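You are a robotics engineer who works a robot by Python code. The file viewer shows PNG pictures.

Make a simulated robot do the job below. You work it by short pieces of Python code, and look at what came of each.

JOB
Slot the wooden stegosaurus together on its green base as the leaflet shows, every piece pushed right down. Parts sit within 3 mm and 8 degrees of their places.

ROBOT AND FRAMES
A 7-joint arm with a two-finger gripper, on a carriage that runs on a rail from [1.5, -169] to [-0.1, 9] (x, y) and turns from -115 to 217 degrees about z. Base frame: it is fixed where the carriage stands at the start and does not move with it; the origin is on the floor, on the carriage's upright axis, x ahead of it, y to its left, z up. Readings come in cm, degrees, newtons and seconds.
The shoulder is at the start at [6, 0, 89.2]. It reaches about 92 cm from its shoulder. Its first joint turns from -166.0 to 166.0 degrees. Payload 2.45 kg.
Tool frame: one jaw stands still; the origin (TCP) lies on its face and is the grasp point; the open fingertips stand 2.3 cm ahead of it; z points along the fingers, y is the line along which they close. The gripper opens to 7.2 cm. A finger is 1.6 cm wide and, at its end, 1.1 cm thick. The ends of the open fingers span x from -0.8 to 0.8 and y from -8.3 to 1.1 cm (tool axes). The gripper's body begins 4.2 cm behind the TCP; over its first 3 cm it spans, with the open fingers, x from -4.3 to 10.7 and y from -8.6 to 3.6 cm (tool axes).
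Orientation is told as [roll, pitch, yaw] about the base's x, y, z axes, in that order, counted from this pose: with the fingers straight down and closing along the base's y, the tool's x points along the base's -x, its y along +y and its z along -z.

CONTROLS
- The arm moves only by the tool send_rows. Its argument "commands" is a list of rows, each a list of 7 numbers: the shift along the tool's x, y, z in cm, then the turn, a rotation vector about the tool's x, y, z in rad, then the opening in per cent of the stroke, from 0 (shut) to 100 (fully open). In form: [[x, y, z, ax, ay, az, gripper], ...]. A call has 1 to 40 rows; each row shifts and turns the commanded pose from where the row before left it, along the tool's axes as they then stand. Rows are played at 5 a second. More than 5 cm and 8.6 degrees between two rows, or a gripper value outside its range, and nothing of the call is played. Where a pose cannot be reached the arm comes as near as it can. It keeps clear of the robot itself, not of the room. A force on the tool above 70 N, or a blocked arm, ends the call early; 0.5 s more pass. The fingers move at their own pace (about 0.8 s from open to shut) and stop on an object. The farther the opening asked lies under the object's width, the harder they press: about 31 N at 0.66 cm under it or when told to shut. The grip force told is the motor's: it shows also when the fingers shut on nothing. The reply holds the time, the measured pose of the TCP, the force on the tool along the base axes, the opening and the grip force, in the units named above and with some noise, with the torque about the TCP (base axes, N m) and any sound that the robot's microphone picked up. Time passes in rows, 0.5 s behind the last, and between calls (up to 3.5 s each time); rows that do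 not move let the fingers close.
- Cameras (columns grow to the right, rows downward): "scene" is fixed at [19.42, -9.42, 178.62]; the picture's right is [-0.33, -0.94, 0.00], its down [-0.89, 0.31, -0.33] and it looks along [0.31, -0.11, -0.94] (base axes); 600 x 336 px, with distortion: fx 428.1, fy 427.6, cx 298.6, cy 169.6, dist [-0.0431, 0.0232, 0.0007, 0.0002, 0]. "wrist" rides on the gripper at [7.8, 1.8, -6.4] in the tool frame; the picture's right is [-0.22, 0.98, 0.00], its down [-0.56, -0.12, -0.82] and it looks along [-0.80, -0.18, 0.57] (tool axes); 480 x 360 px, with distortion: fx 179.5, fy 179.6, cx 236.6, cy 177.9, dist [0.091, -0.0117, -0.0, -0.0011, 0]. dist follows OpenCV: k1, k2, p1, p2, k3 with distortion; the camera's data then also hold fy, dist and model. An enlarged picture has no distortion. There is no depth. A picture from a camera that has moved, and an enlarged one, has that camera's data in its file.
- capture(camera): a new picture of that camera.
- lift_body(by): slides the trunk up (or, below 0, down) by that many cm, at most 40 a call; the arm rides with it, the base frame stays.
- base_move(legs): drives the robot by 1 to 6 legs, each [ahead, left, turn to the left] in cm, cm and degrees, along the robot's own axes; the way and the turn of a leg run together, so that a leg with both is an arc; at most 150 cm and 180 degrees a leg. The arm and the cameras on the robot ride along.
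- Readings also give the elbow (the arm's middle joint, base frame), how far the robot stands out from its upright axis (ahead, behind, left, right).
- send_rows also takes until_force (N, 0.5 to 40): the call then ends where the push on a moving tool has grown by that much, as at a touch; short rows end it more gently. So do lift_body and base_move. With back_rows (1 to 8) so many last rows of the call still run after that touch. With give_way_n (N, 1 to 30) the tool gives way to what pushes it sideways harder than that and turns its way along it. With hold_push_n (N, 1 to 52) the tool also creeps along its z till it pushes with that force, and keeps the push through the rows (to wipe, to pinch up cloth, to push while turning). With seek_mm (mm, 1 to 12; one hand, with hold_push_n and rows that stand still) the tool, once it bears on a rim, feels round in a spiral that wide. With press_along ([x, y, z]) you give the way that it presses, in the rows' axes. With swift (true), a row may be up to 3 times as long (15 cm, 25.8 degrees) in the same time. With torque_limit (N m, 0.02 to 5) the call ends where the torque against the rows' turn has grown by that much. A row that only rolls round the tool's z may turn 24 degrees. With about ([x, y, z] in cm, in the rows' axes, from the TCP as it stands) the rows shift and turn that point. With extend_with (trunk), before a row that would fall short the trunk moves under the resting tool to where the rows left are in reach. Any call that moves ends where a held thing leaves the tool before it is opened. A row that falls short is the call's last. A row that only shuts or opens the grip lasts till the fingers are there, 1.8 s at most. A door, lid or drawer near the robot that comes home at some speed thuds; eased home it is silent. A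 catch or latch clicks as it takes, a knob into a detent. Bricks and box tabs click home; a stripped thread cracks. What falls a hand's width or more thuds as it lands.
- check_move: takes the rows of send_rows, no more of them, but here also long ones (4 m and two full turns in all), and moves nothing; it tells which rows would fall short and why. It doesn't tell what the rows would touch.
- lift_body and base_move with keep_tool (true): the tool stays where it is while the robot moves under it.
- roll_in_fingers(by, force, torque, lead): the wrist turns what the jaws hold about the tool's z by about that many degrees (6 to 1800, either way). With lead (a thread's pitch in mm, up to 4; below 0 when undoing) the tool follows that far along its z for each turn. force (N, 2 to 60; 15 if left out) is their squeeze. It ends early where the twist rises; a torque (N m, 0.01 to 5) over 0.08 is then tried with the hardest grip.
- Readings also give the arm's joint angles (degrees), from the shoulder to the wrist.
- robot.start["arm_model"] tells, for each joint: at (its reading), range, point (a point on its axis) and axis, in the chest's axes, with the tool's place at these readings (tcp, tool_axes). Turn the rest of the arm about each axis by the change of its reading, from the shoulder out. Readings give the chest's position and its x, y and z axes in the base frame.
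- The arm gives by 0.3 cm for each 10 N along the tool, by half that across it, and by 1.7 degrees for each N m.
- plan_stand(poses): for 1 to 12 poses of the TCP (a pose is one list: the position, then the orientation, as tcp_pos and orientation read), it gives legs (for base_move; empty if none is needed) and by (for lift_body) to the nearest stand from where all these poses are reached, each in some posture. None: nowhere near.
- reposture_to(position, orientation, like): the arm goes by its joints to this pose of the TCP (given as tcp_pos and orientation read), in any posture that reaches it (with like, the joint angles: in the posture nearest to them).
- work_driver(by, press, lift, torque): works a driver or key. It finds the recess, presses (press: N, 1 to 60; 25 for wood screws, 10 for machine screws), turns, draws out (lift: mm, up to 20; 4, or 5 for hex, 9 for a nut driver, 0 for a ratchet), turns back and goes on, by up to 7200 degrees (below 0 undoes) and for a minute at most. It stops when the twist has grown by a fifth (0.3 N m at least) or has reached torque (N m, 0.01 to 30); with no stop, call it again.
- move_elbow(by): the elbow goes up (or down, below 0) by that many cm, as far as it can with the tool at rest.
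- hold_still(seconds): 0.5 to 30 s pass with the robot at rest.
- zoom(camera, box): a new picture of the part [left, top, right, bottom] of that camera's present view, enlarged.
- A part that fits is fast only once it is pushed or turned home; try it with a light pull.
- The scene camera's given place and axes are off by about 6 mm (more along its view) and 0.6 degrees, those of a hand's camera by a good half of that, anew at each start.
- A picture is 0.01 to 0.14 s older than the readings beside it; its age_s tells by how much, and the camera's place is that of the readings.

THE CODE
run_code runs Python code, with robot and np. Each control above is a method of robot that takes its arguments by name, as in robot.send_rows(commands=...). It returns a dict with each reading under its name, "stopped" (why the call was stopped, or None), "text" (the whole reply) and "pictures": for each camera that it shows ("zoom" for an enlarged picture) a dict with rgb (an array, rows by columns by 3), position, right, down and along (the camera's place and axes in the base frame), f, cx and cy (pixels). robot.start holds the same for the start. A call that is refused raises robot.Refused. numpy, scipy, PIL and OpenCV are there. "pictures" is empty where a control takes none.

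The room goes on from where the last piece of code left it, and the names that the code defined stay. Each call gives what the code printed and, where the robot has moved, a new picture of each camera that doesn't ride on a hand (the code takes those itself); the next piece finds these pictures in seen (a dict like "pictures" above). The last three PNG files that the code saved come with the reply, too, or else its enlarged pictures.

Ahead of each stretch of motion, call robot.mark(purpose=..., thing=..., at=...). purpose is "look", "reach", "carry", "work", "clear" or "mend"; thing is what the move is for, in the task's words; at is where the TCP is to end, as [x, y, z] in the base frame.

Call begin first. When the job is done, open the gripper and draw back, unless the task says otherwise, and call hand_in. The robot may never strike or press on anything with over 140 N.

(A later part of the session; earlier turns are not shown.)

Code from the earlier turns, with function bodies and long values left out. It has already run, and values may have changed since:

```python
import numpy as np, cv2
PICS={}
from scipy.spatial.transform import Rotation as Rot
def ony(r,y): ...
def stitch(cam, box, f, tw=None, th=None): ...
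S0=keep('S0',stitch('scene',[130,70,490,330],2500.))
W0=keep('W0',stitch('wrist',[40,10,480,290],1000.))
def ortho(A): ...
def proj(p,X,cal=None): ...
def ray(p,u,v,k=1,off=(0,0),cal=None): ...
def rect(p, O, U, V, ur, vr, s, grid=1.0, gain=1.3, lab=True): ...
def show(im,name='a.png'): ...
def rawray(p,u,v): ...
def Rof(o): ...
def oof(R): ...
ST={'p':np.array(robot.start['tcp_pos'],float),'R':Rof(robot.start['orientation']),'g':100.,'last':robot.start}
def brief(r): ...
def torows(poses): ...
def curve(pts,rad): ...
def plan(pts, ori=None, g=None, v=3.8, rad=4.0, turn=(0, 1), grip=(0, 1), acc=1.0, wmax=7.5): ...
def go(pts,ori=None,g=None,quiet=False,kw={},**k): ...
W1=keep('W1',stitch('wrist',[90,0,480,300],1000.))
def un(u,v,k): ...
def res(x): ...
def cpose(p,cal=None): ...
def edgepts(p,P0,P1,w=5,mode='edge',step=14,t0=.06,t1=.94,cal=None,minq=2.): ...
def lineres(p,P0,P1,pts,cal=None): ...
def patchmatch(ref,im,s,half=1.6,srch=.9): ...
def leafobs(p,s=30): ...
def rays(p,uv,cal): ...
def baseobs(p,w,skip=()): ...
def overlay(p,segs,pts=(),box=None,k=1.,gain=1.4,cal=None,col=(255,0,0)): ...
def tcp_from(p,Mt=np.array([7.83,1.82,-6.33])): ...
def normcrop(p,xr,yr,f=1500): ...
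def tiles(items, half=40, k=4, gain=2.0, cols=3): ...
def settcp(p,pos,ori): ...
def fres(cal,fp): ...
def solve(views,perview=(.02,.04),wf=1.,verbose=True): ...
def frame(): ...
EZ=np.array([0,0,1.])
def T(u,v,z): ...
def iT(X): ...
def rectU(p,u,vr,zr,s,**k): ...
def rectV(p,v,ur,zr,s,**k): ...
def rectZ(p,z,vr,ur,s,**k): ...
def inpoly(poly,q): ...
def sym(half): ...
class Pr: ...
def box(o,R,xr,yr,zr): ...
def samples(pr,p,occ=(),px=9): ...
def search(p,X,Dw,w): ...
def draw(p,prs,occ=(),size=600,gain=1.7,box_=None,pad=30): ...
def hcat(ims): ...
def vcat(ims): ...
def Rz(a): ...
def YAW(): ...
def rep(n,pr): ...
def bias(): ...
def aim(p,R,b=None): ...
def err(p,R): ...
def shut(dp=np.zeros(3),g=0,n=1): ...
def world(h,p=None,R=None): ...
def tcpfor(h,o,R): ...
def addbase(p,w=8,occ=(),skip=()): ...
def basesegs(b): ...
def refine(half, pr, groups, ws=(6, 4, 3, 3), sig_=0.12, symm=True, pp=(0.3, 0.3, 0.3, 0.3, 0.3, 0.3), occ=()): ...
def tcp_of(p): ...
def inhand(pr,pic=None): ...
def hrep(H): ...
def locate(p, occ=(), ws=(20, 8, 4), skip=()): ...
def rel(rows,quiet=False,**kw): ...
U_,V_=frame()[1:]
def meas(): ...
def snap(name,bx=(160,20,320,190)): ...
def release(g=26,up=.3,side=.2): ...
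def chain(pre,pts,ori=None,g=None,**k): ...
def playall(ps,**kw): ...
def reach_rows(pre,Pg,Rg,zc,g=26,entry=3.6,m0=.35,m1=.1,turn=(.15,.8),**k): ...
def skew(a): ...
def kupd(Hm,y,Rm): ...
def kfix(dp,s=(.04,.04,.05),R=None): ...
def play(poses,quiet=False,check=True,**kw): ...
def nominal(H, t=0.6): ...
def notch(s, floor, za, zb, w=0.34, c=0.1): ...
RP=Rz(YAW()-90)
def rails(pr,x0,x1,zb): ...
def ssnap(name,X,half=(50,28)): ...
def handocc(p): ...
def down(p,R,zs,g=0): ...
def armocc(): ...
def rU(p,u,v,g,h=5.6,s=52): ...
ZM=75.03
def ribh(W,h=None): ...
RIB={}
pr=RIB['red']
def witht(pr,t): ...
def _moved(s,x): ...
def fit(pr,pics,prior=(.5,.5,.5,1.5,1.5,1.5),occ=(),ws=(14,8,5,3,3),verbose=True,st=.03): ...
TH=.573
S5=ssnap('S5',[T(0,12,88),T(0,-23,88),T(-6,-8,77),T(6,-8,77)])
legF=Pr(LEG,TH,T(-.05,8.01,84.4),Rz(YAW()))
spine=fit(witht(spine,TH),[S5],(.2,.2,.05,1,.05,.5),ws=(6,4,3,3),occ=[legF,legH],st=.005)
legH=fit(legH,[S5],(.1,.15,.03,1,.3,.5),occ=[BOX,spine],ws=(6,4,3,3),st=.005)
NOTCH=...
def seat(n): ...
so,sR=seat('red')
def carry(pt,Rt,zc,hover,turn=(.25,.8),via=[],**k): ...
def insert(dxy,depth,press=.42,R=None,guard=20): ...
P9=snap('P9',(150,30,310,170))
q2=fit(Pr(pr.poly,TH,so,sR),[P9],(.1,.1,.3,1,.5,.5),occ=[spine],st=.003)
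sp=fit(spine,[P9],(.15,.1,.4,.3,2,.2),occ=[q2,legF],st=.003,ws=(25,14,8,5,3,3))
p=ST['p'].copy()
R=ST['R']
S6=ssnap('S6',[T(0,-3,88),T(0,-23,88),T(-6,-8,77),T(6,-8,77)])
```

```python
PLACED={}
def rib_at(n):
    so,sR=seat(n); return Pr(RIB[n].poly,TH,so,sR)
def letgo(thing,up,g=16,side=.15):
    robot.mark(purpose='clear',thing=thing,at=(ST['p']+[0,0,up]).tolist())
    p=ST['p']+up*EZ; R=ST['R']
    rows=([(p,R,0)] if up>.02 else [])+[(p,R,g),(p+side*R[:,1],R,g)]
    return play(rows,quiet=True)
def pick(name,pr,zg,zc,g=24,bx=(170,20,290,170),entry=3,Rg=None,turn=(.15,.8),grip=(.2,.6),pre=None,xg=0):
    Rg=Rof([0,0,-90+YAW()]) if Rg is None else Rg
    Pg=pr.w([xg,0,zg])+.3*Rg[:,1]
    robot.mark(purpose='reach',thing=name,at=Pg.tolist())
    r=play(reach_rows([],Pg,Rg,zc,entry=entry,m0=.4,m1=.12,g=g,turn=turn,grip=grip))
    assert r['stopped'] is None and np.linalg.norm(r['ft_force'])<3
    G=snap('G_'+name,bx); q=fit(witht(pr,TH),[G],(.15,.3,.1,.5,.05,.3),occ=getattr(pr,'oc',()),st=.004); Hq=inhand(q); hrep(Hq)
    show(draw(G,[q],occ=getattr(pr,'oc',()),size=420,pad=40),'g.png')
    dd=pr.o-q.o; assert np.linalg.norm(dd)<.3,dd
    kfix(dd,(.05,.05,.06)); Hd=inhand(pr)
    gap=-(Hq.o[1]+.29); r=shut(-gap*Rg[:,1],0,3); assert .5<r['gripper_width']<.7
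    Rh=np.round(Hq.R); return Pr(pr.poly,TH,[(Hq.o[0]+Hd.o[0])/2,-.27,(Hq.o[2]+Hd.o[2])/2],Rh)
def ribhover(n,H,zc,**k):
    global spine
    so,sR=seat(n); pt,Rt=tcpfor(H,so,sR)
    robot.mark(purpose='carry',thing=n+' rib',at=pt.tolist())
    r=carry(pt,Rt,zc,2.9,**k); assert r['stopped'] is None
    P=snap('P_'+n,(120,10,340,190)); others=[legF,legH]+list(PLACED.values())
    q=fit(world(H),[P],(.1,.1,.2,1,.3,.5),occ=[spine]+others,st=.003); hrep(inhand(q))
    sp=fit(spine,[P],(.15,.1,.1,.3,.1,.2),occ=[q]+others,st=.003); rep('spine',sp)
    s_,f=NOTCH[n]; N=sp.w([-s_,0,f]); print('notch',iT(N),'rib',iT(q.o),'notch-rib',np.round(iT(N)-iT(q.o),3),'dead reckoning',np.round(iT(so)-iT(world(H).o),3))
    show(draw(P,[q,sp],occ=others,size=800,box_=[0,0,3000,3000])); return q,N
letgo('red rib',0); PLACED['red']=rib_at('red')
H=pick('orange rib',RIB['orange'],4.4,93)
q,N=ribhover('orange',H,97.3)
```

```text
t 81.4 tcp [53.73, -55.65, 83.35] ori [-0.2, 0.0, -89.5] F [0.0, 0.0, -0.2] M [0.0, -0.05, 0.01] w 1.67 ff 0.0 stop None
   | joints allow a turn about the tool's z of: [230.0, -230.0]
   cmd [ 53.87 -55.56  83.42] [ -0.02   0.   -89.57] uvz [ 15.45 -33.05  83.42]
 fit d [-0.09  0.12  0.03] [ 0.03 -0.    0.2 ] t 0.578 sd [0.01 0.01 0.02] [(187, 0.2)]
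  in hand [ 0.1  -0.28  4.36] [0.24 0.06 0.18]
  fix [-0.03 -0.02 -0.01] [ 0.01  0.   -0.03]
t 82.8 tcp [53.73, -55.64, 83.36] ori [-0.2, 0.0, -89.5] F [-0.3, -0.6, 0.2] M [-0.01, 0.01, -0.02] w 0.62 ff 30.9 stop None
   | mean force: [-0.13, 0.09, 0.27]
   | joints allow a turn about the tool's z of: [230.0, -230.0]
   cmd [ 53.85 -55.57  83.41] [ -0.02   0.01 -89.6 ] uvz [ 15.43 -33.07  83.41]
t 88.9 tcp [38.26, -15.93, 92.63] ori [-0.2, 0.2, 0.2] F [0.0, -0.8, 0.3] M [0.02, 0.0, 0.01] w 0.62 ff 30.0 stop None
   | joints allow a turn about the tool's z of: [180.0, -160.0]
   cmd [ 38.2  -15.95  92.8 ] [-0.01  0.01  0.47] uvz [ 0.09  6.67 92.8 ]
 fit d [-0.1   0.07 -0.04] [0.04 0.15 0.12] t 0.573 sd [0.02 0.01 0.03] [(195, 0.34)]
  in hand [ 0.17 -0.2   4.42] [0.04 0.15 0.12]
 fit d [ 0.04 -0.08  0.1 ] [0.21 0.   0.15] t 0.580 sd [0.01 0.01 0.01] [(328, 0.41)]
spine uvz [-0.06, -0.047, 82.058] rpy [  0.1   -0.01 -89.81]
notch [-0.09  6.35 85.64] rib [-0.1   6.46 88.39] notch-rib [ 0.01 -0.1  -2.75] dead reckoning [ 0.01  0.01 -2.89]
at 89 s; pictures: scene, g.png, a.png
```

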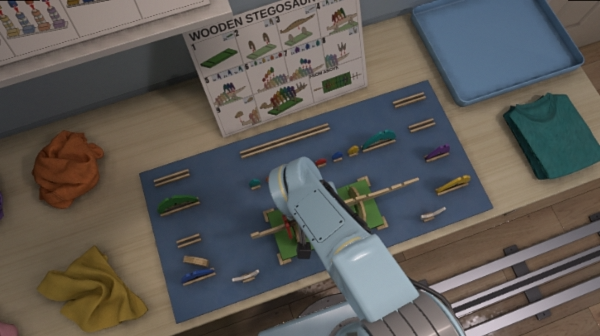

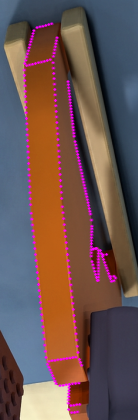

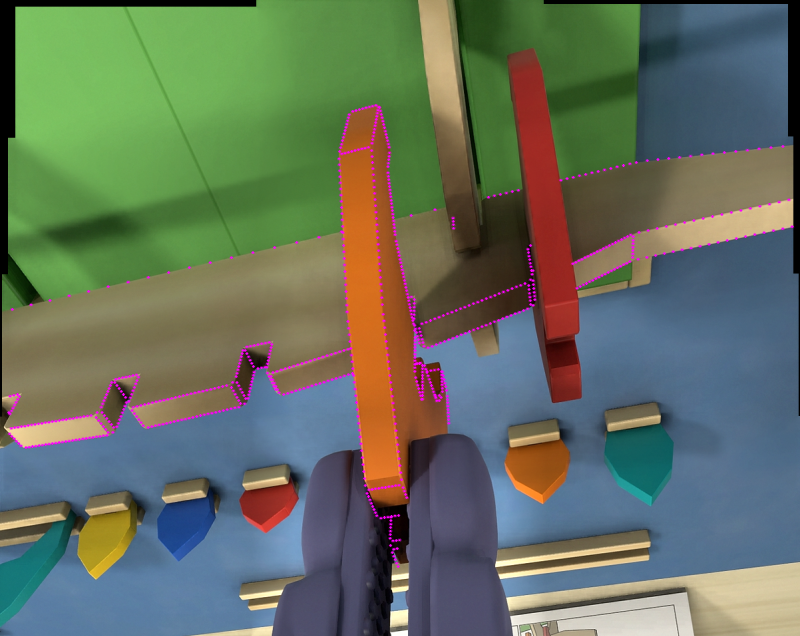

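```python
def ribset(n,q,N,press=.42,wu=.7):
    d=iT(N)-iT(q.o); so,_=seat(n); dr=iT(so)-iT(world(H).o)
    du=wu*d[0]+(1-wu)*dr[0]; dv=.9*d[1]; depth=-(d[2]+dr[2])/2; z0=ST['p'][2]
    r=insert(du*U_+dv*V_,depth,press)
    F=r['ft_force'][2]; trav=z0-ST['p'][2]-F*.03
    assert r['stopped'] is None and abs(trav-depth)<.22,(trav,depth)
    PLACED[n]=rib_at(n); return max(0,F*.03-.03)
up_=ribset('orange',q,N)
letgo('orange rib',up_)
H=pick('yellow rib',RIB['yellow'],4.35,94)
q,N=ribhover('yellow',H,98.2)
```

```text
t 91.2 tcp [38.28, -16.2, 90.16] ori [-0.2, 0.0, 0.1] F [-1.9, 0.1, 18.2] M [0.0, 0.08, 0.0] w 0.62 ff 30.6 stop None
   | joints allow a turn about the tool's z of: [180.0, -210.0]
   cmd [ 38.21 -16.05  89.56] [-0.01  0.01  0.47] uvz [ 0.09  6.58 89.56]
  expected travel 2.82, by force 2.70, by reading 2.64
t 97.6 tcp [35.83, -55.54, 84.19] ori [0.0, 0.0, -89.7] F [0.0, 1.0, 0.4] M [-0.01, 0.02, 0.0] w 1.7 ff 0.1 stop None
   | joints allow a turn about the tool's z of: [270.0, -240.0]
   cmd [ 35.84 -55.68  84.05] [ -0.01  -0.01 -89.57] uvz [ -2.58 -33.04  84.05]
 fit d [-0.03  0.15 -0.09] [ 0.09 -0.    0.11] t 0.577 sd [0.01 0.01 0.02] [(198, 0.2)]
  in hand [ 0.03 -0.26  4.45] [0.16 0.08 0.31]
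  fix [-0.03 -0.    0.02] [-0.01  0.02 -0.02]
t 98.9 tcp [35.82, -55.53, 84.18] ori [0.0, 0.0, -89.7] F [-0.8, -0.3, 0.6] M [0.02, -0.01, 0.0] w 0.59 ff 30.2 stop None
   | mean force: [0.04, -0.25, 0.38]
   | joints allow a turn about the tool's z of: [270.0, -240.0]
   cmd [ 35.84 -55.68  84.07] [ -0.02  -0.02 -89.59] uvz [ -2.58 -33.04  84.07]
t 105.0 tcp [38.21, -19.06, 93.34] ori [-0.2, -0.1, 0.7] F [0.2, -0.3, -0.4] M [0.0, 0.03, 0.01] w 0.59 ff 30.1 stop None
   | joints allow a turn about the tool's z of: [180.0, -160.0]
   cmd [ 38.18 -19.15  93.43] [-0.01 -0.01  0.49] uvz [ 0.04  3.47 93.43]
 fit d [-0.04  0.06  0.02] [ 0.05 -0.11  0.17] t 0.574 sd [0.01 0.01 0.02] [(222, 0.28)]
  in hand [ 0.06 -0.21  4.4 ] [ 0.05 -0.11  0.17]
 fit d [-0.02 -0.04  0.04] [0.23 0.08 0.19] t 0.578 sd [0.   0.01 0.01] [(332, 0.46)]
spine uvz [-0.027, 0.016, 81.997] rpy [  0.11   0.06 -89.76]
notch [-0.05  3.21 86.17] rib [-0.01  3.24 89.03] notch-rib [-0.04 -0.03 -2.87] dead reckoning [-0.01  0.01 -2.9 ]
at 105 s; pictures: scene, g.png, a.png
```

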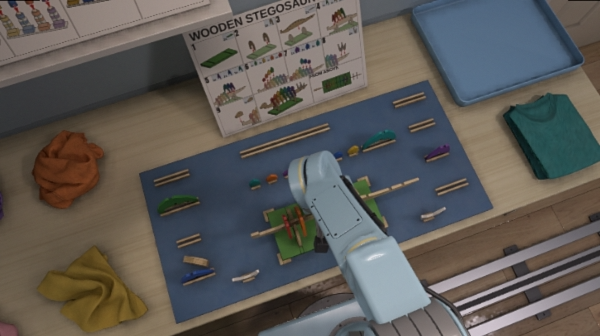

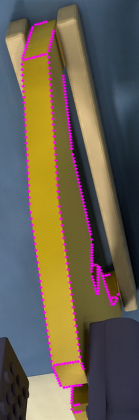

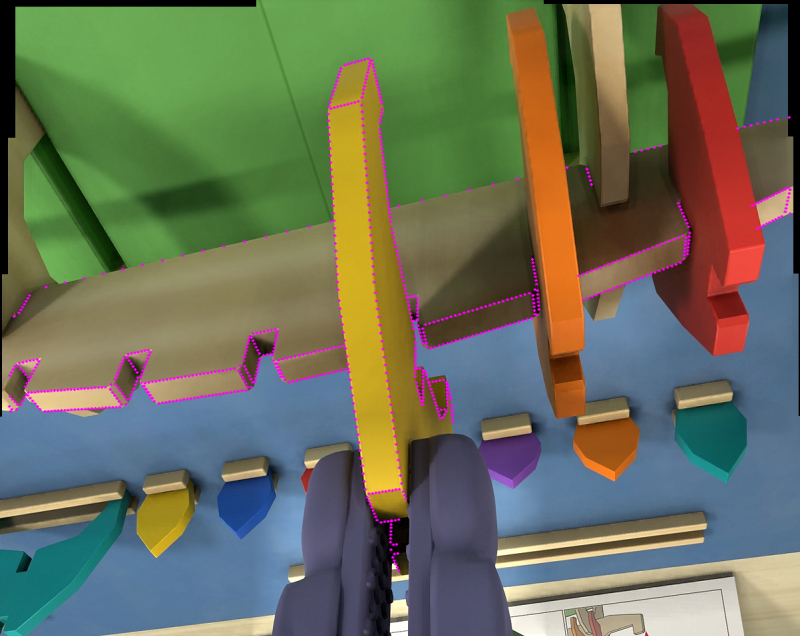

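```python
def checkplaced(P,names,extra=()):
    allp=[legF,legH]+list(PLACED.values())+list(extra)
    sp=fit(spine,[P],(.15,.1,.15,.3,.3,.2),occ=allp,st=.003,verbose=False)
    for n in names:
        o0=PLACED[n]; want=Pr(o0.poly,TH,sp.w((o0.o-spine.o)@spine.R),o0.R)
        z=fit(want,[P],(.08,.08,.4,2,2,2),occ=[sp]+[a for a in allp if a is not o0],st=.003,verbose=False)
        print('  ',n,'off its seat by',np.round(iT(z.o)-iT(want.o),2),'deg',np.degrees(Rot.from_matrix(want.R.T@z.R).as_rotvec()))
checkplaced(PICS['P_yellow'],['red','orange'],[q])
_rr=reach_rows
def reach_rows(pre,Pg,Rg,zc,**k):
    if iT(Pg)[1]<-15: k['m0']=k.get('m0',.4)+.1; k['m1']=k.get('m1',.12)+.1
    return _rr(pre,Pg,Rg,zc,**k)
up_=ribset('yellow',q,N)
letgo('yellow rib',up_)
H=pick('green rib',RIB['green'],4.3,94.3)
q,N=ribhover('green',H,100.4); checkplaced(PICS['P_green'],['orange','yellow'],[q])
```

```text
red off its seat by [-0.06  0.01  0.06] deg [0.05 0.16 0.24]
   orange off its seat by [-0.03 -0.01  0.08] deg [-0.03  0.05 -0.25]
t 107.1 tcp [38.18, -19.09, 90.56] ori [-0.3, -0.2, 0.6] F [-1.5, -0.8, 14.6] M [-0.03, 0.06, -0.02] w 0.59 ff 30.6 stop None
   | joints allow a turn about the tool's z of: [180.0, -170.0]
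   cmd [ 38.15 -19.18  90.14] [-0.01 -0.01  0.49] uvz [ 0.01  3.44 90.14]
  expected travel 2.88, by force 2.86, by reading 2.87
t 113.3 tcp [53.46, 10.59, 84.77] ori [0.1, -0.2, -89.4] F [0.5, 0.2, -0.4] M [0.0, 0.01, 0.01] w 1.66 ff 0.1 stop None
   | joints allow a turn about the tool's z of: [170.0, -310.0]
   cmd [53.37 10.56 84.65] [  0.01   0.   -89.57] uvz [15.46 33.06 84.65]
 fit d [ 0.03 -0.11 -0.03] [ 0.36 -0.    0.09] t 0.570 sd [0.01 0.01 0.02] [(220, 0.27)]
  in hand [-0.01 -0.55  4.34] [0.2  0.24 0.15]
  fix [0.03 0.   0.01] [ 0.01 -0.   -0.02]
t 114.4 tcp [53.13, 10.47, 84.55] ori [0.1, -0.2, -89.4] F [0.2, -0.6, 0.6] M [0.02, -0.01, -0.01] w 0.61 ff 30.3 stop None
   | mean force: [-0.09, 0.01, 0.12]
   | joints allow a turn about the tool's z of: [170.0, -310.0]
   cmd [53.14 10.56 84.66] [  0.01   0.01 -89.59] uvz [15.23 33.06 84.66]
t 120.5 tcp [38.22, -22.17, 93.48] ori [-0.1, 0.1, 0.4] F [-0.1, -0.6, -0.7] M [-0.02, -0.04, 0.01] w 0.61 ff 30.2 stop None
   | joints allow a turn about the tool's z of: [190.0, -150.0]
   cmd [ 38.19 -22.35  93.55] [-0.    0.    0.48] uvz [ 0.03  0.27 93.55]
 fit d [-0.02  0.05  0.03] [0.09 0.11 0.1 ] t 0.574 sd [0.02 0.01 0.03] [(221, 0.33)]
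  in hand [ 0.02 -0.22  4.3 ] [0.09 0.11 0.1 ]
 fit d [-0.06 -0.02  0.06] [0.16 0.15 0.02] t 0.579 sd [0.01 0.01 0.01] [(318, 0.49)]
spine uvz [-0.004, 0.056, 82.016] rpy [  0.05   0.13 -89.93]
notch [-0.01  0.05 86.39] rib [ 0.    0.04 89.25] notch-rib [-0.01  0.   -2.87] dead reckoning [ 0.01  0.   -2.9 ]
   orange off its seat by [-0.04 -0.02  0.08] deg [ 0.27  0.08 -0.12]
   yellow off its seat by [-0.07 -0.01  0.13] deg [0.1 0.4 0. ]
at 120 s; pictures: scene, g.png, a.png
```

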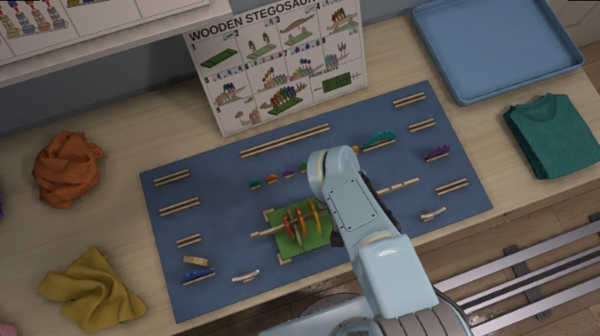

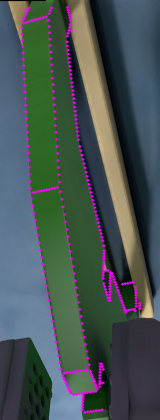

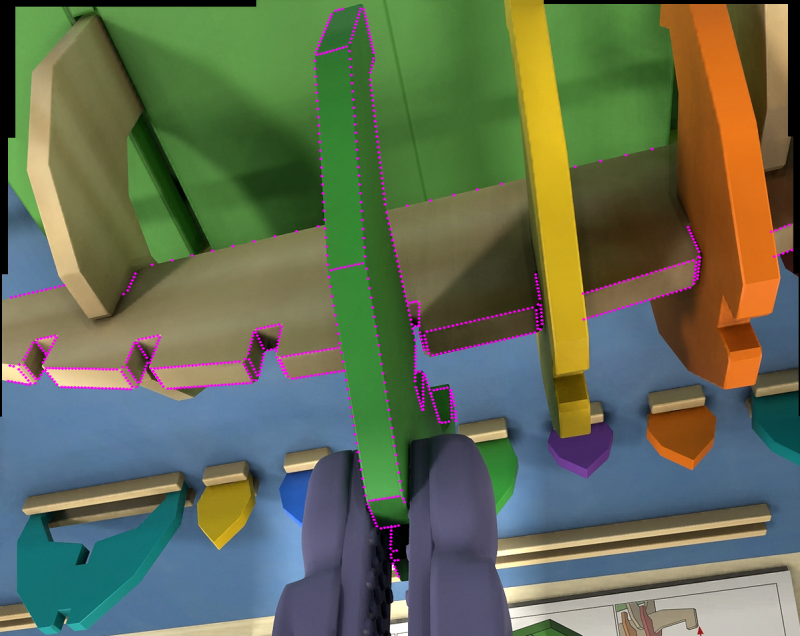

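```python
up_=ribset('green',q,N)
letgo('green rib',up_)
H=pick('teal rib',RIB['teal'],4.3,94.3,turn=(.12,.75))
q,N=ribhover('teal',H,98.2,turn=(.22,.75)); checkplaced(PICS['P_teal'],['yellow','green'],[q])
```

```text
t 122.6 tcp [38.2, -22.36, 90.67] ori [-0.3, -0.1, 0.2] F [-0.5, 0.1, 14.4] M [-0.05, 0.03, -0.02] w 0.61 ff 30.7 stop None
   | joints allow a turn about the tool's z of: [190.0, -160.0]
   cmd [ 38.19 -22.35  90.25] [-0.    0.    0.48] uvz [ 0.02  0.28 90.25]
  expected travel 2.88, by force 2.87, by reading 2.88
t 129.1 tcp [52.85, -42.54, 84.12] ori [0.0, -0.1, -89.8] F [-0.1, -0.1, 0.6] M [0.01, 0.0, 0.04] w 1.66 ff 0.0 stop None
   | joints allow a turn about the tool's z of: [240.0, -250.0]
   cmd [ 52.89 -42.54  84.21] [ -0.    -0.   -89.57] uvz [ 14.58 -20.03  84.21]
 fit d [-0.08  0.06  0.09] [ 0.2  -0.01  0.2 ] t 0.575 sd [0.01 0.   0.01] [(214, 0.24)]
  in hand [ 0.09 -0.44  4.2 ] [0.32 0.12 0.39]
  fix [-0.01 -0.01 -0.01] [ 0.01  0.01 -0.01]
t 130.2 tcp [52.69, -42.68, 84.03] ori [0.0, -0.1, -89.8] F [-0.7, -0.8, 0.0] M [0.0, -0.05, -0.04] w 0.62 ff 30.6 stop None
   | mean force: [-0.07, 0.34, 0.08]
   | joints allow a turn about the tool's z of: [240.0, -250.0]
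   cmd [ 52.73 -42.56  84.19] [ -0.01   0.01 -89.58] uvz [ 14.41 -20.04  84.19]
t 136.2 tcp [38.4, -25.53, 93.2] ori [-0.1, 0.2, 0.3] F [-0.4, 1.3, -0.8] M [-0.01, 0.01, -0.04] w 0.62 ff 30.1 stop None
   | joints allow a turn about the tool's z of: [190.0, -150.0]
   cmd [ 38.28 -25.55  93.27] [-0.    0.01  0.48] uvz [ 0.09 -2.93 93.27]
 fit d [-0.07  0.04  0.08] [-0.09 -0.07  0.12] t 0.575 sd [0.02 0.01 0.02] [(222, 0.31)]
  in hand [ 0.13 -0.23  4.16] [-0.09 -0.07  0.12]
 fit d [ 0.03 -0.07  0.06] [0.2  0.13 0.01] t 0.579 sd [0.01 0.01 0.01] [(295, 0.46)]
spine uvz [-0.054, -0.038, 82.01] rpy [  0.08   0.11 -89.94]
notch [-0.06 -3.25 86.17] rib [-0.06 -3.17 89.11] notch-rib [ 0.   -0.08 -2.93] dead reckoning [ 0.01  0.01 -2.9 ]
   yellow off its seat by [-0.03 -0.03  0.06] deg [0.2  0.23 0.18]
   green off its seat by [-0.09  0.    0.17] deg [ 0.01  0.38 -0.22]
at 136 s; pictures: scene, g.png, a.png
```

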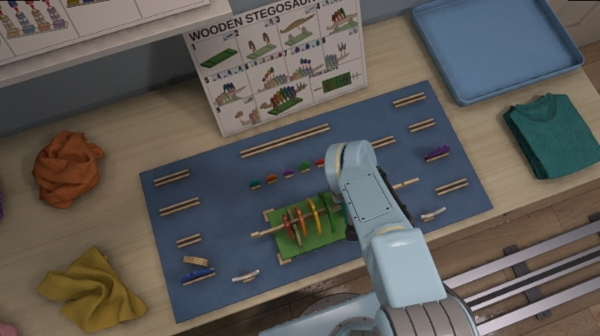

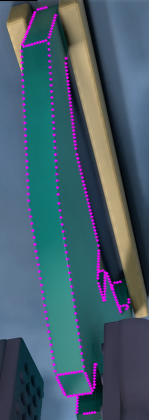

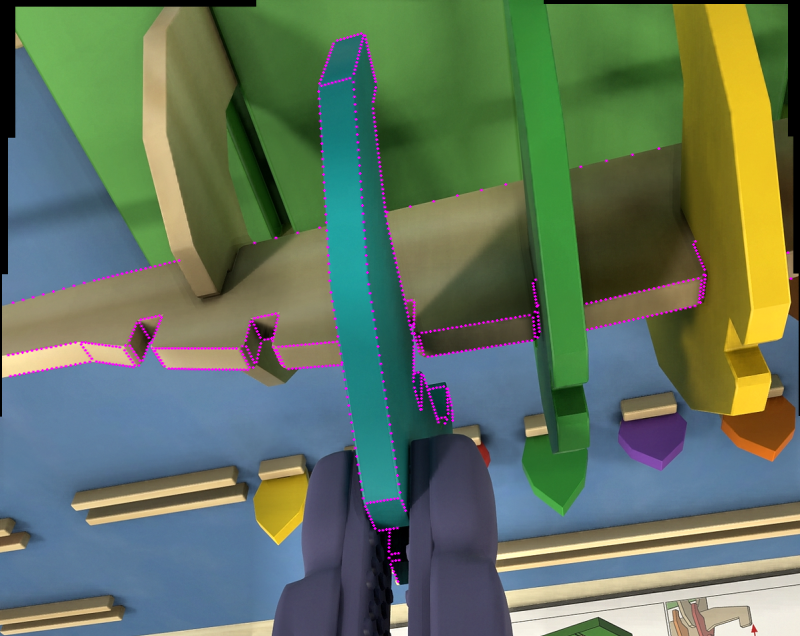

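```python
up_=ribset('teal',q,N)
letgo('teal rib',up_)
H=pick('blue rib',RIB['blue'],4.35,94.5,turn=(.2,.8))
q,N=ribhover('blue',H,99.8); checkplaced(PICS['P_blue'],['green','teal'],[q])
```

```text
t 138.4 tcp [38.42, -25.56, 90.3] ori [-0.1, 0.1, 0.2] F [-0.6, -0.1, 12.6] M [0.02, 0.01, -0.04] w 0.62 ff 30.2 stop None
   | joints allow a turn about the tool's z of: [200.0, -200.0]
   cmd [ 38.28 -25.62  89.93] [-0.    0.01  0.48] uvz [ 0.09 -3.   89.93]
  expected travel 2.92, by force 2.96, by reading 2.97
t 145.0 tcp [35.41, 10.32, 83.67] ori [0.1, -0.1, -89.6] F [-0.1, -0.7, 0.5] M [0.02, 0.02, 0.0] w 1.67 ff 0.0 stop None
   | joints allow a turn about the tool's z of: [180.0, -340.0]
   cmd [35.35 10.41 83.65] [  0.    -0.   -89.57] uvz [-2.56 33.06 83.65]
 fit d [0.1  0.02 0.02] [0.22 0.   0.02] t 0.574 sd [0.02 0.01 0.02] [(196, 0.17)]
  in hand [-0.09 -0.41  4.33] [0.11 0.12 0.08]
  fix [-0.    0.01 -0.  ] [-0. -0. -0.]
t 146.1 tcp [35.13, 10.4, 83.48] ori [0.1, -0.1, -89.6] F [-0.5, -0.2, -0.6] M [-0.03, 0.01, -0.03] w 0.62 ff 30.5 stop None
   | mean force: [-0.3, 0.33, -0.16]
   | joints allow a turn about the tool's z of: [180.0, -340.0]
   cmd [35.23 10.43 83.64] [  0.01  -0.   -89.57] uvz [-2.69 33.07 83.64]
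t 152.0 tcp [38.3, -28.82, 92.67] ori [0.1, -0.1, 0.3] F [0.2, -0.9, -0.6] M [0.0, -0.02, 0.02] w 0.62 ff 30.4 stop None
   | joints allow a turn about the tool's z of: [200.0, -140.0]
   cmd [ 38.2  -28.76  92.77] [ 0.   -0.    0.48] uvz [-0.02 -6.14 92.77]
 fit d [0.01 0.02 0.04] [-0.24 -0.09  0.17] t 0.575 sd [0.02 0.01 0.03] [(208, 0.28)]
  in hand [-0.06 -0.25  4.3 ] [-0.24 -0.09  0.17]
 fit d [-0.15 -0.05  0.07] [ 0.18  0.05 -0.03] t 0.579 sd [0.01 0.01 0.02] [(291, 0.42)]
spine uvz [-0.037, 0.147, 82.029] rpy [  0.06   0.04 -89.99]
notch [-0.04 -6.26 85.61] rib [ 0.05 -6.37 88.47] notch-rib [-0.09  0.12 -2.86] dead reckoning [-0.01 -0.01 -2.9 ]
   green off its seat by [0.   0.   0.07] deg [ 0.16  0.15 -0.11]
   teal off its seat by [-0.1  -0.03  0.14] deg [ 0.01 -0.02 -0.35]
at 152 s; pictures: scene, g.png, a.png
```

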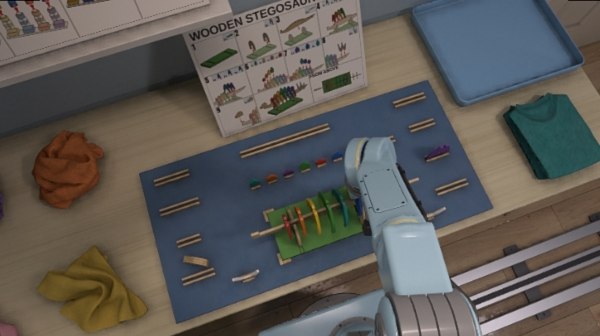

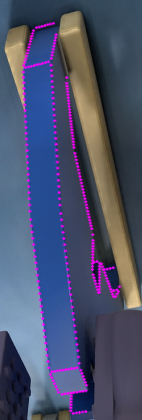

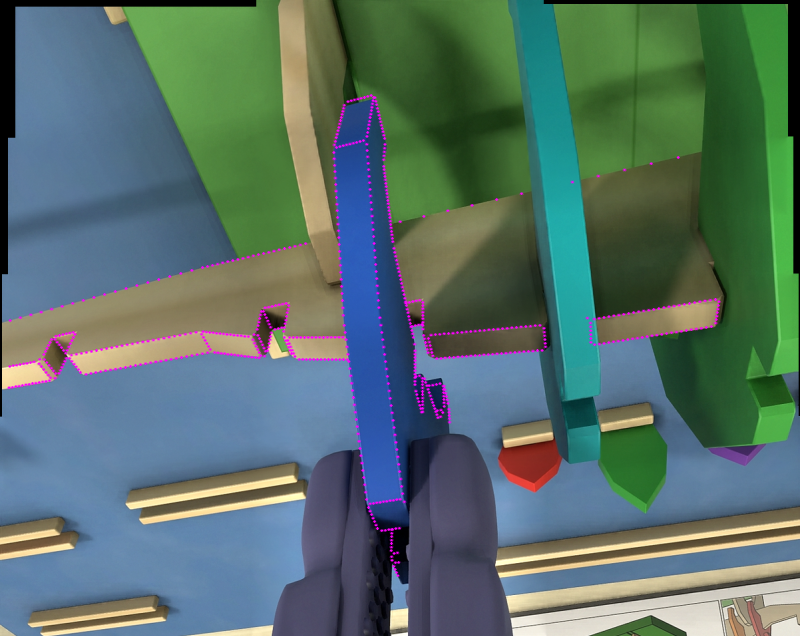

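```python
up_=ribset('blue',q,N)
letgo('blue rib',up_)
H=pick('purple rib',RIB['purple'],4.4,93.5,turn=(.15,.75))
q,N=ribhover('purple',H,95.6,turn=(.22,.75)); checkplaced(PICS['P_purple'],['teal','blue'],[q])
```

```text
t 154.2 tcp [38.25, -28.7, 89.83] ori [0.1, -0.3, 0.3] F [0.1, -0.1, 11.6] M [-0.05, -0.02, 0.03] w 0.62 ff 31.1 stop None
   | joints allow a turn about the tool's z of: [210.0, -150.0]
   cmd [ 38.13 -28.65  89.47] [ 0.   -0.    0.48] uvz [-0.08 -6.03 89.47]
  expected travel 2.88, by force 2.95, by reading 2.94
t 160.9 tcp [45.0, -55.68, 83.03] ori [0.1, 0.1, -89.5] F [-0.1, -0.2, 0.1] M [0.01, 0.0, 0.02] w 1.7 ff 0.0 stop None
   | joints allow a turn about the tool's z of: [250.0, -230.0]
   cmd [ 44.96 -55.61  83.06] [  0.01   0.   -89.56] uvz [  6.54 -33.04  83.06]
 fit d [-0.1   0.05  0.01] [ 0.08 -0.    0.16] t 0.576 sd [0.01 0.01 0.02] [(192, 0.26)]
  in hand [ 0.1  -0.48  4.39] [ 0.03 -0.04  0.2 ]
  fix [-0.01 -0.01 -0.  ] [-0.    0.   -0.01]
t 162.0 tcp [44.88, -55.62, 83.06] ori [0.1, 0.1, -89.5] F [0.4, 0.6, 0.3] M [-0.02, -0.02, -0.01] w 0.63 ff 30.3 stop None
   | mean force: [-0.28, 0.17, 0.25]
   | joints allow a turn about the tool's z of: [250.0, -230.0]
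   cmd [ 44.76 -55.63  83.06] [  0.     0.   -89.57] uvz [  6.34 -33.06  83.06]
t 168.1 tcp [38.28, -31.98, 91.74] ori [0.0, 0.2, 0.5] F [-0.7, 0.1, -0.7] M [0.0, 0.0, 0.02] w 0.63 ff 30.1 stop None
   | joints allow a turn about the tool's z of: [210.0, -140.0]
   cmd [ 38.32 -31.96  91.82] [0.   0.01 0.48] uvz [ 0.08 -9.34 91.82]
 fit d [0.01 0.03 0.05] [-0.05  0.06  0.11] t 0.575 sd [0.02 0.01 0.03] [(196, 0.28)]
  in hand [ 0.04 -0.24  4.35] [-0.05  0.06  0.11]
 fit d [-0.02 -0.09  0.07] [ 0.21 -0.02 -0.01] t 0.579 sd [0.   0.01 0.02] [(315, 0.36)]
spine uvz [-0.078, 0.01, 82.022] rpy [  0.09  -0.04 -89.96]
notch [-0.07 -9.59 84.6 ] rib [ 0.03 -9.58 87.47] notch-rib [-0.1  -0.01 -2.87] dead reckoning [ 0.02  0.   -2.9 ]
   teal off its seat by [-0.04 -0.04  0.05] deg [ 0.06 -0.01 -0.27]
   blue off its seat by [-0.02  0.01  0.07] deg [-0.12  0.17 -0.26]
at 168 s; pictures: scene, g.png, a.png
```

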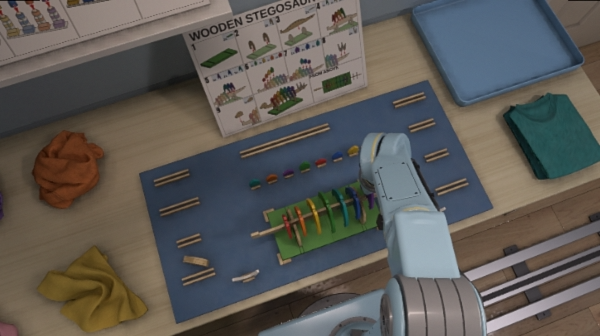

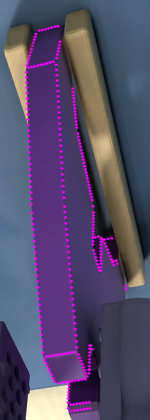

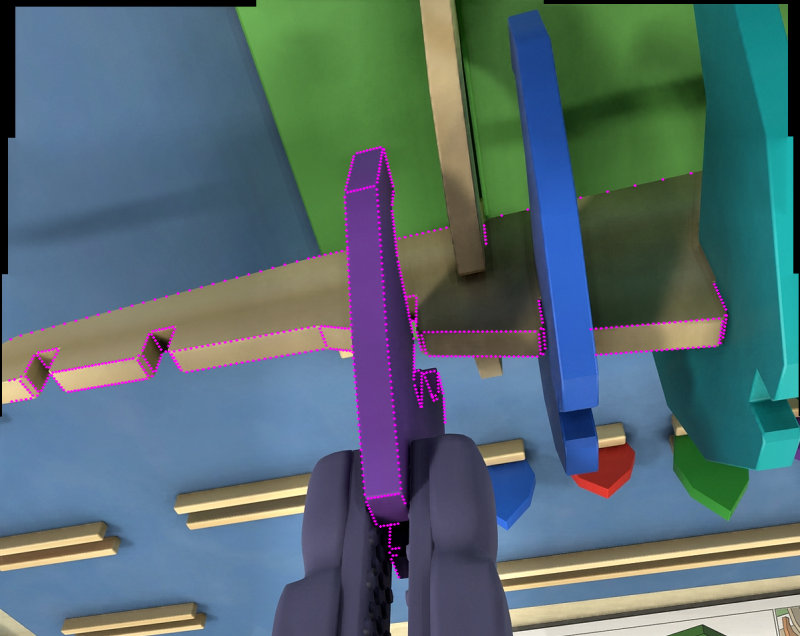

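```python
up_=ribset('purple',q,N,press=.14); print(up_)
show(vcat([rectU(x,13.72,(15.5,-15.5),(74.5,80),42,gain=g) for x,g in ((S0,1.6),(W0,2.2),(W1,2.2),(PICS['P_yellow'],2.2),(PICS['P_teal'],2.2))]))
```

```text
t 170.3 tcp [38.32, -31.96, 88.82] ori [0.0, 0.1, 0.5] F [-0.3, 0.1, 1.3] M [0.0, 0.02, 0.03] w 0.63 ff 30.5 stop None
   | joints allow a turn about the tool's z of: [350.0, -150.0]
   cmd [ 38.26 -31.96  88.79] [-0.    0.01  0.48] uvz [ 0.02 -9.34 88.79]
  expected travel 2.89, by force 2.99, by reading 3.00
0.009000000000000001
at 170 s; pictures: scene, a.png
```

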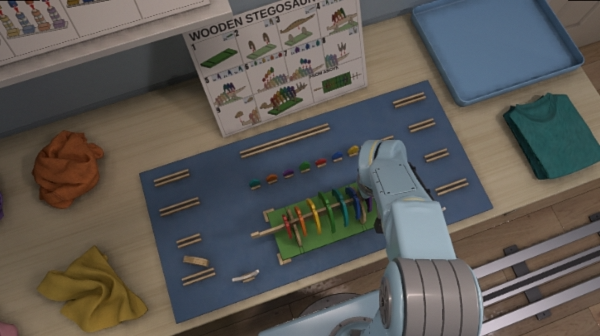

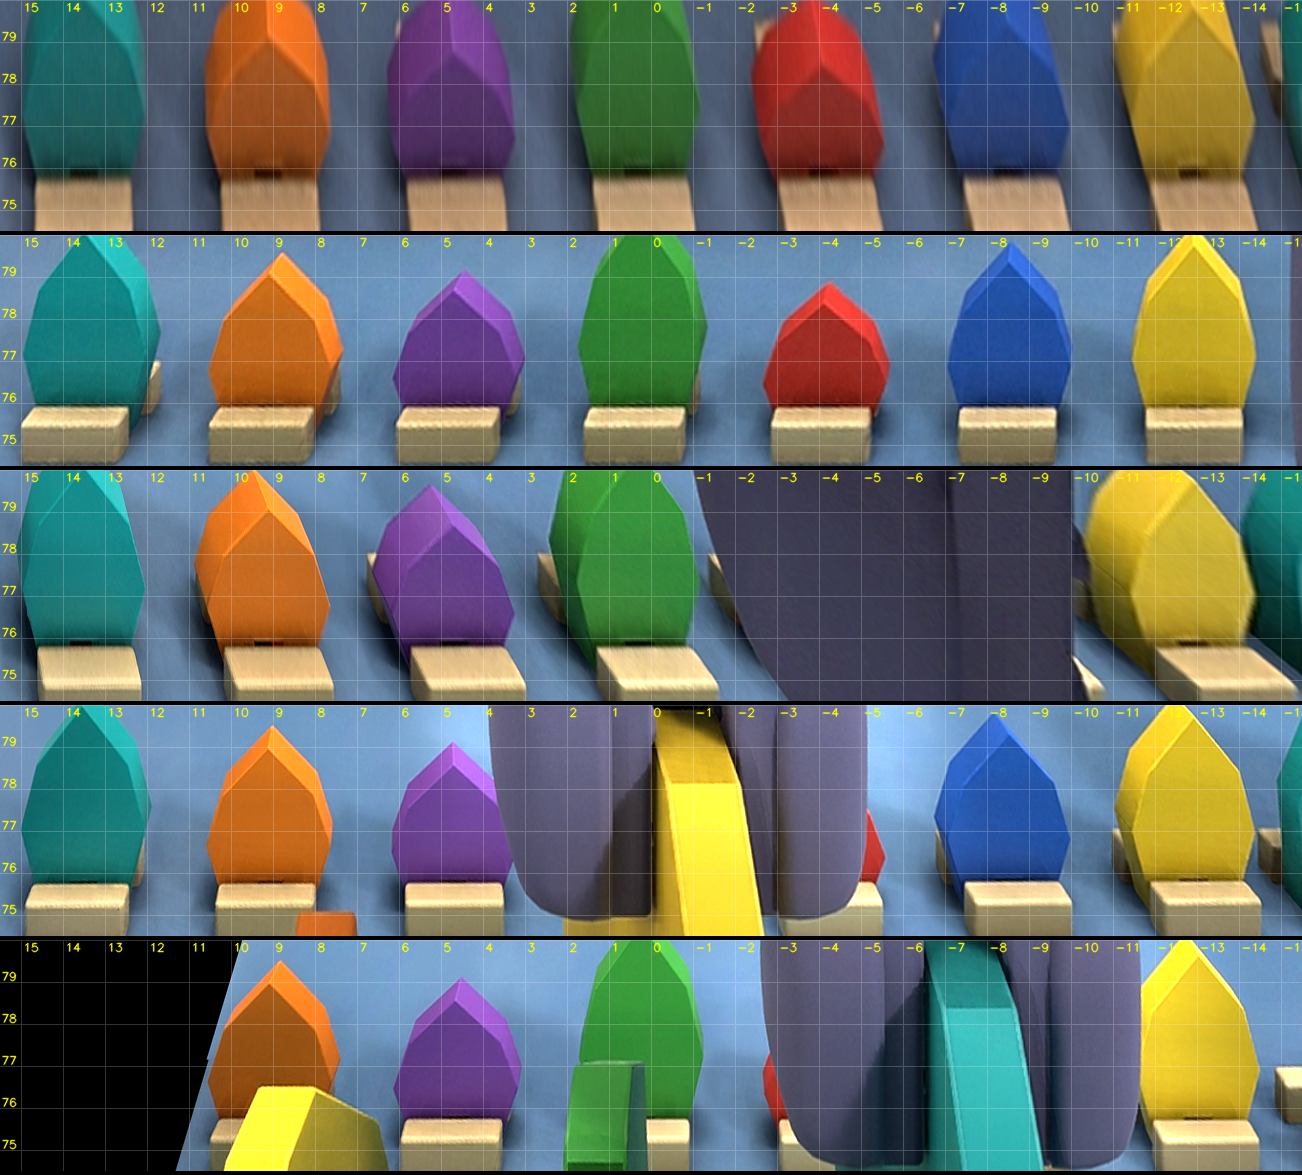

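```python
p=ST['p'].copy(); r=play([(p-.09*EZ,ST['R'],0)]*2)
def plateh(h): return [(.34,0),(.34,-.78),(.44,-.9),(.95,-.9),(1.45,.42*h-.9),(1.05,.76*h-.9),(0,h-.9)]
PV={'teal':13.5,'orange':9.08,'purple':4.69,'green':.29,'red':-4.12,'blue':-8.52,'yellow':-12.93}
PLATE={}; ims=[]
for n,v in PV.items():
    h=RIB[n].h; pr=Pr(sym(plateh(h)),TH,T(14.02,v,ZM+.9),RP); oc=rails(pr,-1.2,1.2,-.9)
    hh,qq=refine(plateh(h),pr,[[S0,W0,W1]],ws=(7,5,3,3),sig_=.07,pp=(.1,.1,.02,.1,.1,.15),occ=oc); z=qq[0]; z.oc=oc; z.h=h; PLATE[n]=z; rep(n,z)
    ims.append(draw(W0,[z],occ=oc,size=180,pad=15))
show(hcat(ims))
```

```text
t 170.8 tcp [38.33, -31.97, 88.81] ori [-0.1, 0.1, 0.5] F [-0.3, -0.3, 5.5] M [-0.04, 0.01, 0.01] w 0.63 ff 30.0 stop None
   | joints allow a turn about the tool's z of: [350.0, -150.0]
   cmd [ 38.26 -31.96  88.7 ] [-0.    0.01  0.48] uvz [ 0.02 -9.34 88.7 ]
[(22, 0.22), (42, 0.21), (78, 0.33)]
[[0.34, 0.0], [0.33, -0.78], [0.44, -0.9], [0.94, -0.9], [1.47, 1.18], [1.08, 2.77], [0.0, 4.1]]
teal uvz [14.025, 13.517, 75.934] rpy [ -0.     0.01 -90.  ]
[(23, 0.32), (36, 0.25), (59, 0.34)]
[[0.34, 0.0], [0.32, -0.79], [0.44, -0.9], [0.93, -0.89], [1.48, 0.81], [1.07, 2.09], [0.0, 3.13]]
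orange uvz [14.011, 9.106, 75.928] rpy [  0.01  -0.   -89.98]
[(23, 0.39), (31, 0.21), (49, 0.28)]
[[0.34, 0.0], [0.31, -0.8], [0.44, -0.9], [0.95, -0.9], [1.46, 0.65], [1.06, 1.81], [0.0, 2.74]]
purple uvz [14.016, 4.703, 75.925] rpy [  0.    -0.   -89.99]
[(28, 0.33), (41, 0.25), (45, 0.26)]
[[0.34, 0.0], [0.34, -0.78], [0.44, -0.9], [0.94, -0.9], [1.47, 1.34], [1.08, 3.12], [0.0, 4.49]]
green uvz [14.023, 0.295, 75.932] rpy [ -0.01   0.   -90.  ]
[(21, 0.32), (24, 0.45)]
[[0.34, 0.0], [0.34, -0.78], [0.44, -0.9], [0.93, -0.89], [1.47, 0.56], [1.02, 1.65], [0.0, 2.47]]
red uvz [14.013, -4.105, 75.923] rpy [  0.  -0. -90.]
[(26, 0.3), (32, 0.23)]
[[0.34, 0.0], [0.34, -0.78], [0.44, -0.9], [0.94, -0.9], [1.47, 0.93], [1.07, 2.34], [0.0, 3.41]]
blue uvz [14.016, -8.511, 75.926] rpy [ -0.  -0. -90.]
[(24, 0.31), (33, 0.3), (24, 0.23)]
[[0.34, 0.0], [0.34, -0.78], [0.44, -0.9], [0.94, -0.9], [1.48, 1.09], [1.08, 2.61], [0.0, 3.79]]
yellow uvz [14.019, -12.92, 75.929] rpy [  0.   0. -90.]
at 171 s; pictures: scene, a.png
```

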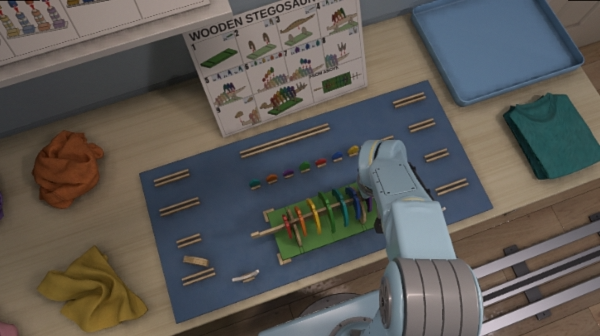

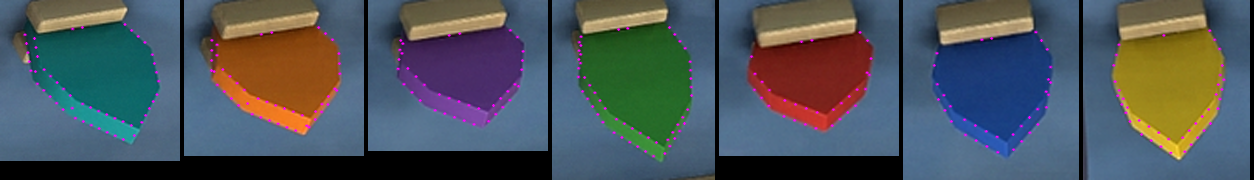

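```python
from scipy.spatial import cKDTree
def cloud(pr,step=.25):
    P=[]
    for a,b in pr.edges():
        n=max(2,int(np.linalg.norm(b-a)/step)+1); P.append(a+(b-a)*np.linspace(0,1,n)[:,None])
    return pr.w(np.vstack(P))
def handcloud(w,H=None):
    I=np.eye(3);o=np.zeros(3)
    B=[box(o,I,(-.8,.8),(0,1.3),(-4.2,2.3)),box(o,I,(-.8,.8),(-w-1.3,-w),(-4.2,2.3))]
    gx,gy=np.meshgrid(np.arange(-4.3,10.8,.5),np.arange(-8.6,3.7,.5))
    return np.vstack([cloud(b) for b in B+([H] if H is not None else [])]+[np.c_[gx.ravel(),gy.ravel(),np.full(gx.size,-4.2)]])
def clearance(ps,w,H=None,skipnear=None,extra=()):
    tree=cKDTree(np.vstack([cloud(a) for a in [spine,legF,legH]+list(PLACED.values())+list(extra)])); C=handcloud(w,H); out=[]
    seq=[(ST['p'],ST['R'])]+[(a[0],a[1]) for a in ps]
    for (a,A),(b,B) in zip(seq[:-1],seq[1:]):
        for t in (.25,.5,.75,1):
            p=a+(b-a)*t
            if skipnear is not None and np.linalg.norm((p-skipnear)[:2])<.25: continue
            out.append(tree.query(p+C@(A if t<.5 else B).T)[0].min())
    return min(out)
def carry_auto(pt,Rt,hover,H,turn=(.25,.8),need=1.0,extra=(),rad=3.):
    p0=ST['p'].copy()
    for zc in np.arange(pt[2]+hover+1.2,108,.5):
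        ps=plan([[p0[0],p0[1],zc],[pt[0],pt[1],zc],pt+hover*EZ],oof(Rt),0,turn=turn,rad=rad,acc=.7)
        c=clearance(ps,.6,H,pt,extra)
        if c>=need: break
    else: raise RuntimeError('no path')
    print('  zc',round(zc,1),'clearance',round(c,2)); return play(ps)
RQ=Rz(YAW()+90); RgQ=Rof([0,0,90+YAW()])
for n,z in PLATE.items():
    z.R=RQ
def platehover(n,H):
    rb=PLACED[n]; so=rb.w([0,0,2.67]); Rs=Rz(Rot.from_matrix(spine.R).as_euler('xyz',degrees=True)[2]+180)
    pt,Rt=tcpfor(H,so,Rs)
    robot.mark(purpose='carry',thing=n+' plate',at=pt.tolist())
    r=carry_auto(pt,Rt,2.15,H); assert r['stopped'] is None
    P=snap('Q_'+n,(140,20,340,180)); others=[spine,legF,legH]+[v for k,v in PLACED.items() if k!=n]
    q=fit(world(H),[P],(.1,.1,.15,1,.3,.5),occ=others+[rb],st=.003); hrep(inhand(q))
    z=fit(rb,[P],(.15,.15,.06,1.,1.,1.),occ=others+[q],st=.003); rep('rib',z)
    N=z.w([0,0,2.67]); print('notch',iT(N),'plate',iT(q.o),'notch-plate',np.round(iT(N)-iT(q.o),3),'dead reckoning',np.round(iT(so)-iT(world(H).o),3))
    show(draw(P,[q,z],occ=others,size=700,pad=50)); return q,N,so,Rs
letgo('purple rib',.13)
H=pick('red plate',PLATE['red'],3.5,93,Rg=RgQ,bx=(180,50,290,170),g=22,turn=(.2,.75))
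print(ST['last']['joint angles'])
q,N,so,Rs=platehover('red',H); print(ST['last']['joint angles'])
```

```text
t 177.9 tcp [51.74, -26.63, 79.34] ori [0.1, 0.0, 90.4] F [0.0, 0.0, -0.1] M [0.01, -0.03, 0.03] w 1.57 ff 0.1 stop None
   | joints allow a turn about the tool's z of: [360.0, -100.0]
   cmd [ 51.79 -26.62  79.42] [ 0.01  0.   90.43] uvz [13.59 -4.1  79.42]
 fit d [-0.12  0.    0.08] [ 0.09  0.01 -0.09] t 0.574 sd [0.03 0.01 0.03] [(67, 0.64)]
  in hand [ 0.12 -0.43  3.42] [-0.01  0.01 -0.05]
  fix [-0.    0.02 -0.01] [0. 0. 0.]
t 179.0 tcp [51.93, -26.67, 79.37] ori [0.0, 0.0, 90.4] F [0.5, 0.8, 0.0] M [-0.02, -0.01, 0.02] w 0.58 ff 30.0 stop None
   | mean force: [0.85, -0.23, -0.21]
   | joints allow a turn about the tool's z of: [360.0, -100.0]
   cmd [ 51.92 -26.6   79.41] [ 0.01 -0.   90.44] uvz [13.73 -4.09 79.41]
[21.2, 32.5, 17.2, 113.4, -26.6, 42.2, -95.1]
  zc 94.5 clearance 1.11
t 182.4 tcp [37.9, -12.98, 92.68] ori [0.1, 0.0, 90.4] F [0.2, -0.3, 0.1] M [-0.02, 0.0, 0.0] w 0.58 ff 30.2 stop None
   | joints allow a turn about the tool's z of: [260.0, -80.0]
   cmd [ 37.84 -12.96  92.79] [ 0.    0.   90.48] uvz [-0.25  9.66 92.79]
 fit d [-0.04  0.07  0.01] [-0.41  0.14 -0.14] t 0.574 sd [0.03 0.01 0.04] [(72, 0.45)]
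  in hand [ 0.11 -0.2   3.45] [-0.41  0.14 -0.14]
 fit d [-0.08 -0.05  0.1 ] [0.11 0.14 0.11] t 0.574 sd [0.01 0.02 0.02] [(138, 0.3)]
rib uvz [-0.068, 9.545, 84.62] rpy [0.11 0.14 0.16]
notch [-0.06  9.54 87.29] plate [-0.06  9.55 89.34] notch-plate [-0.   -0.01 -2.05] dead reckoning [ 0.    0.   -2.15]
[15.1, 3.1, 28.7, 128.9, -17.1, 56.6, -90.6]
at 182 s; pictures: scene, g.png, a.png
```

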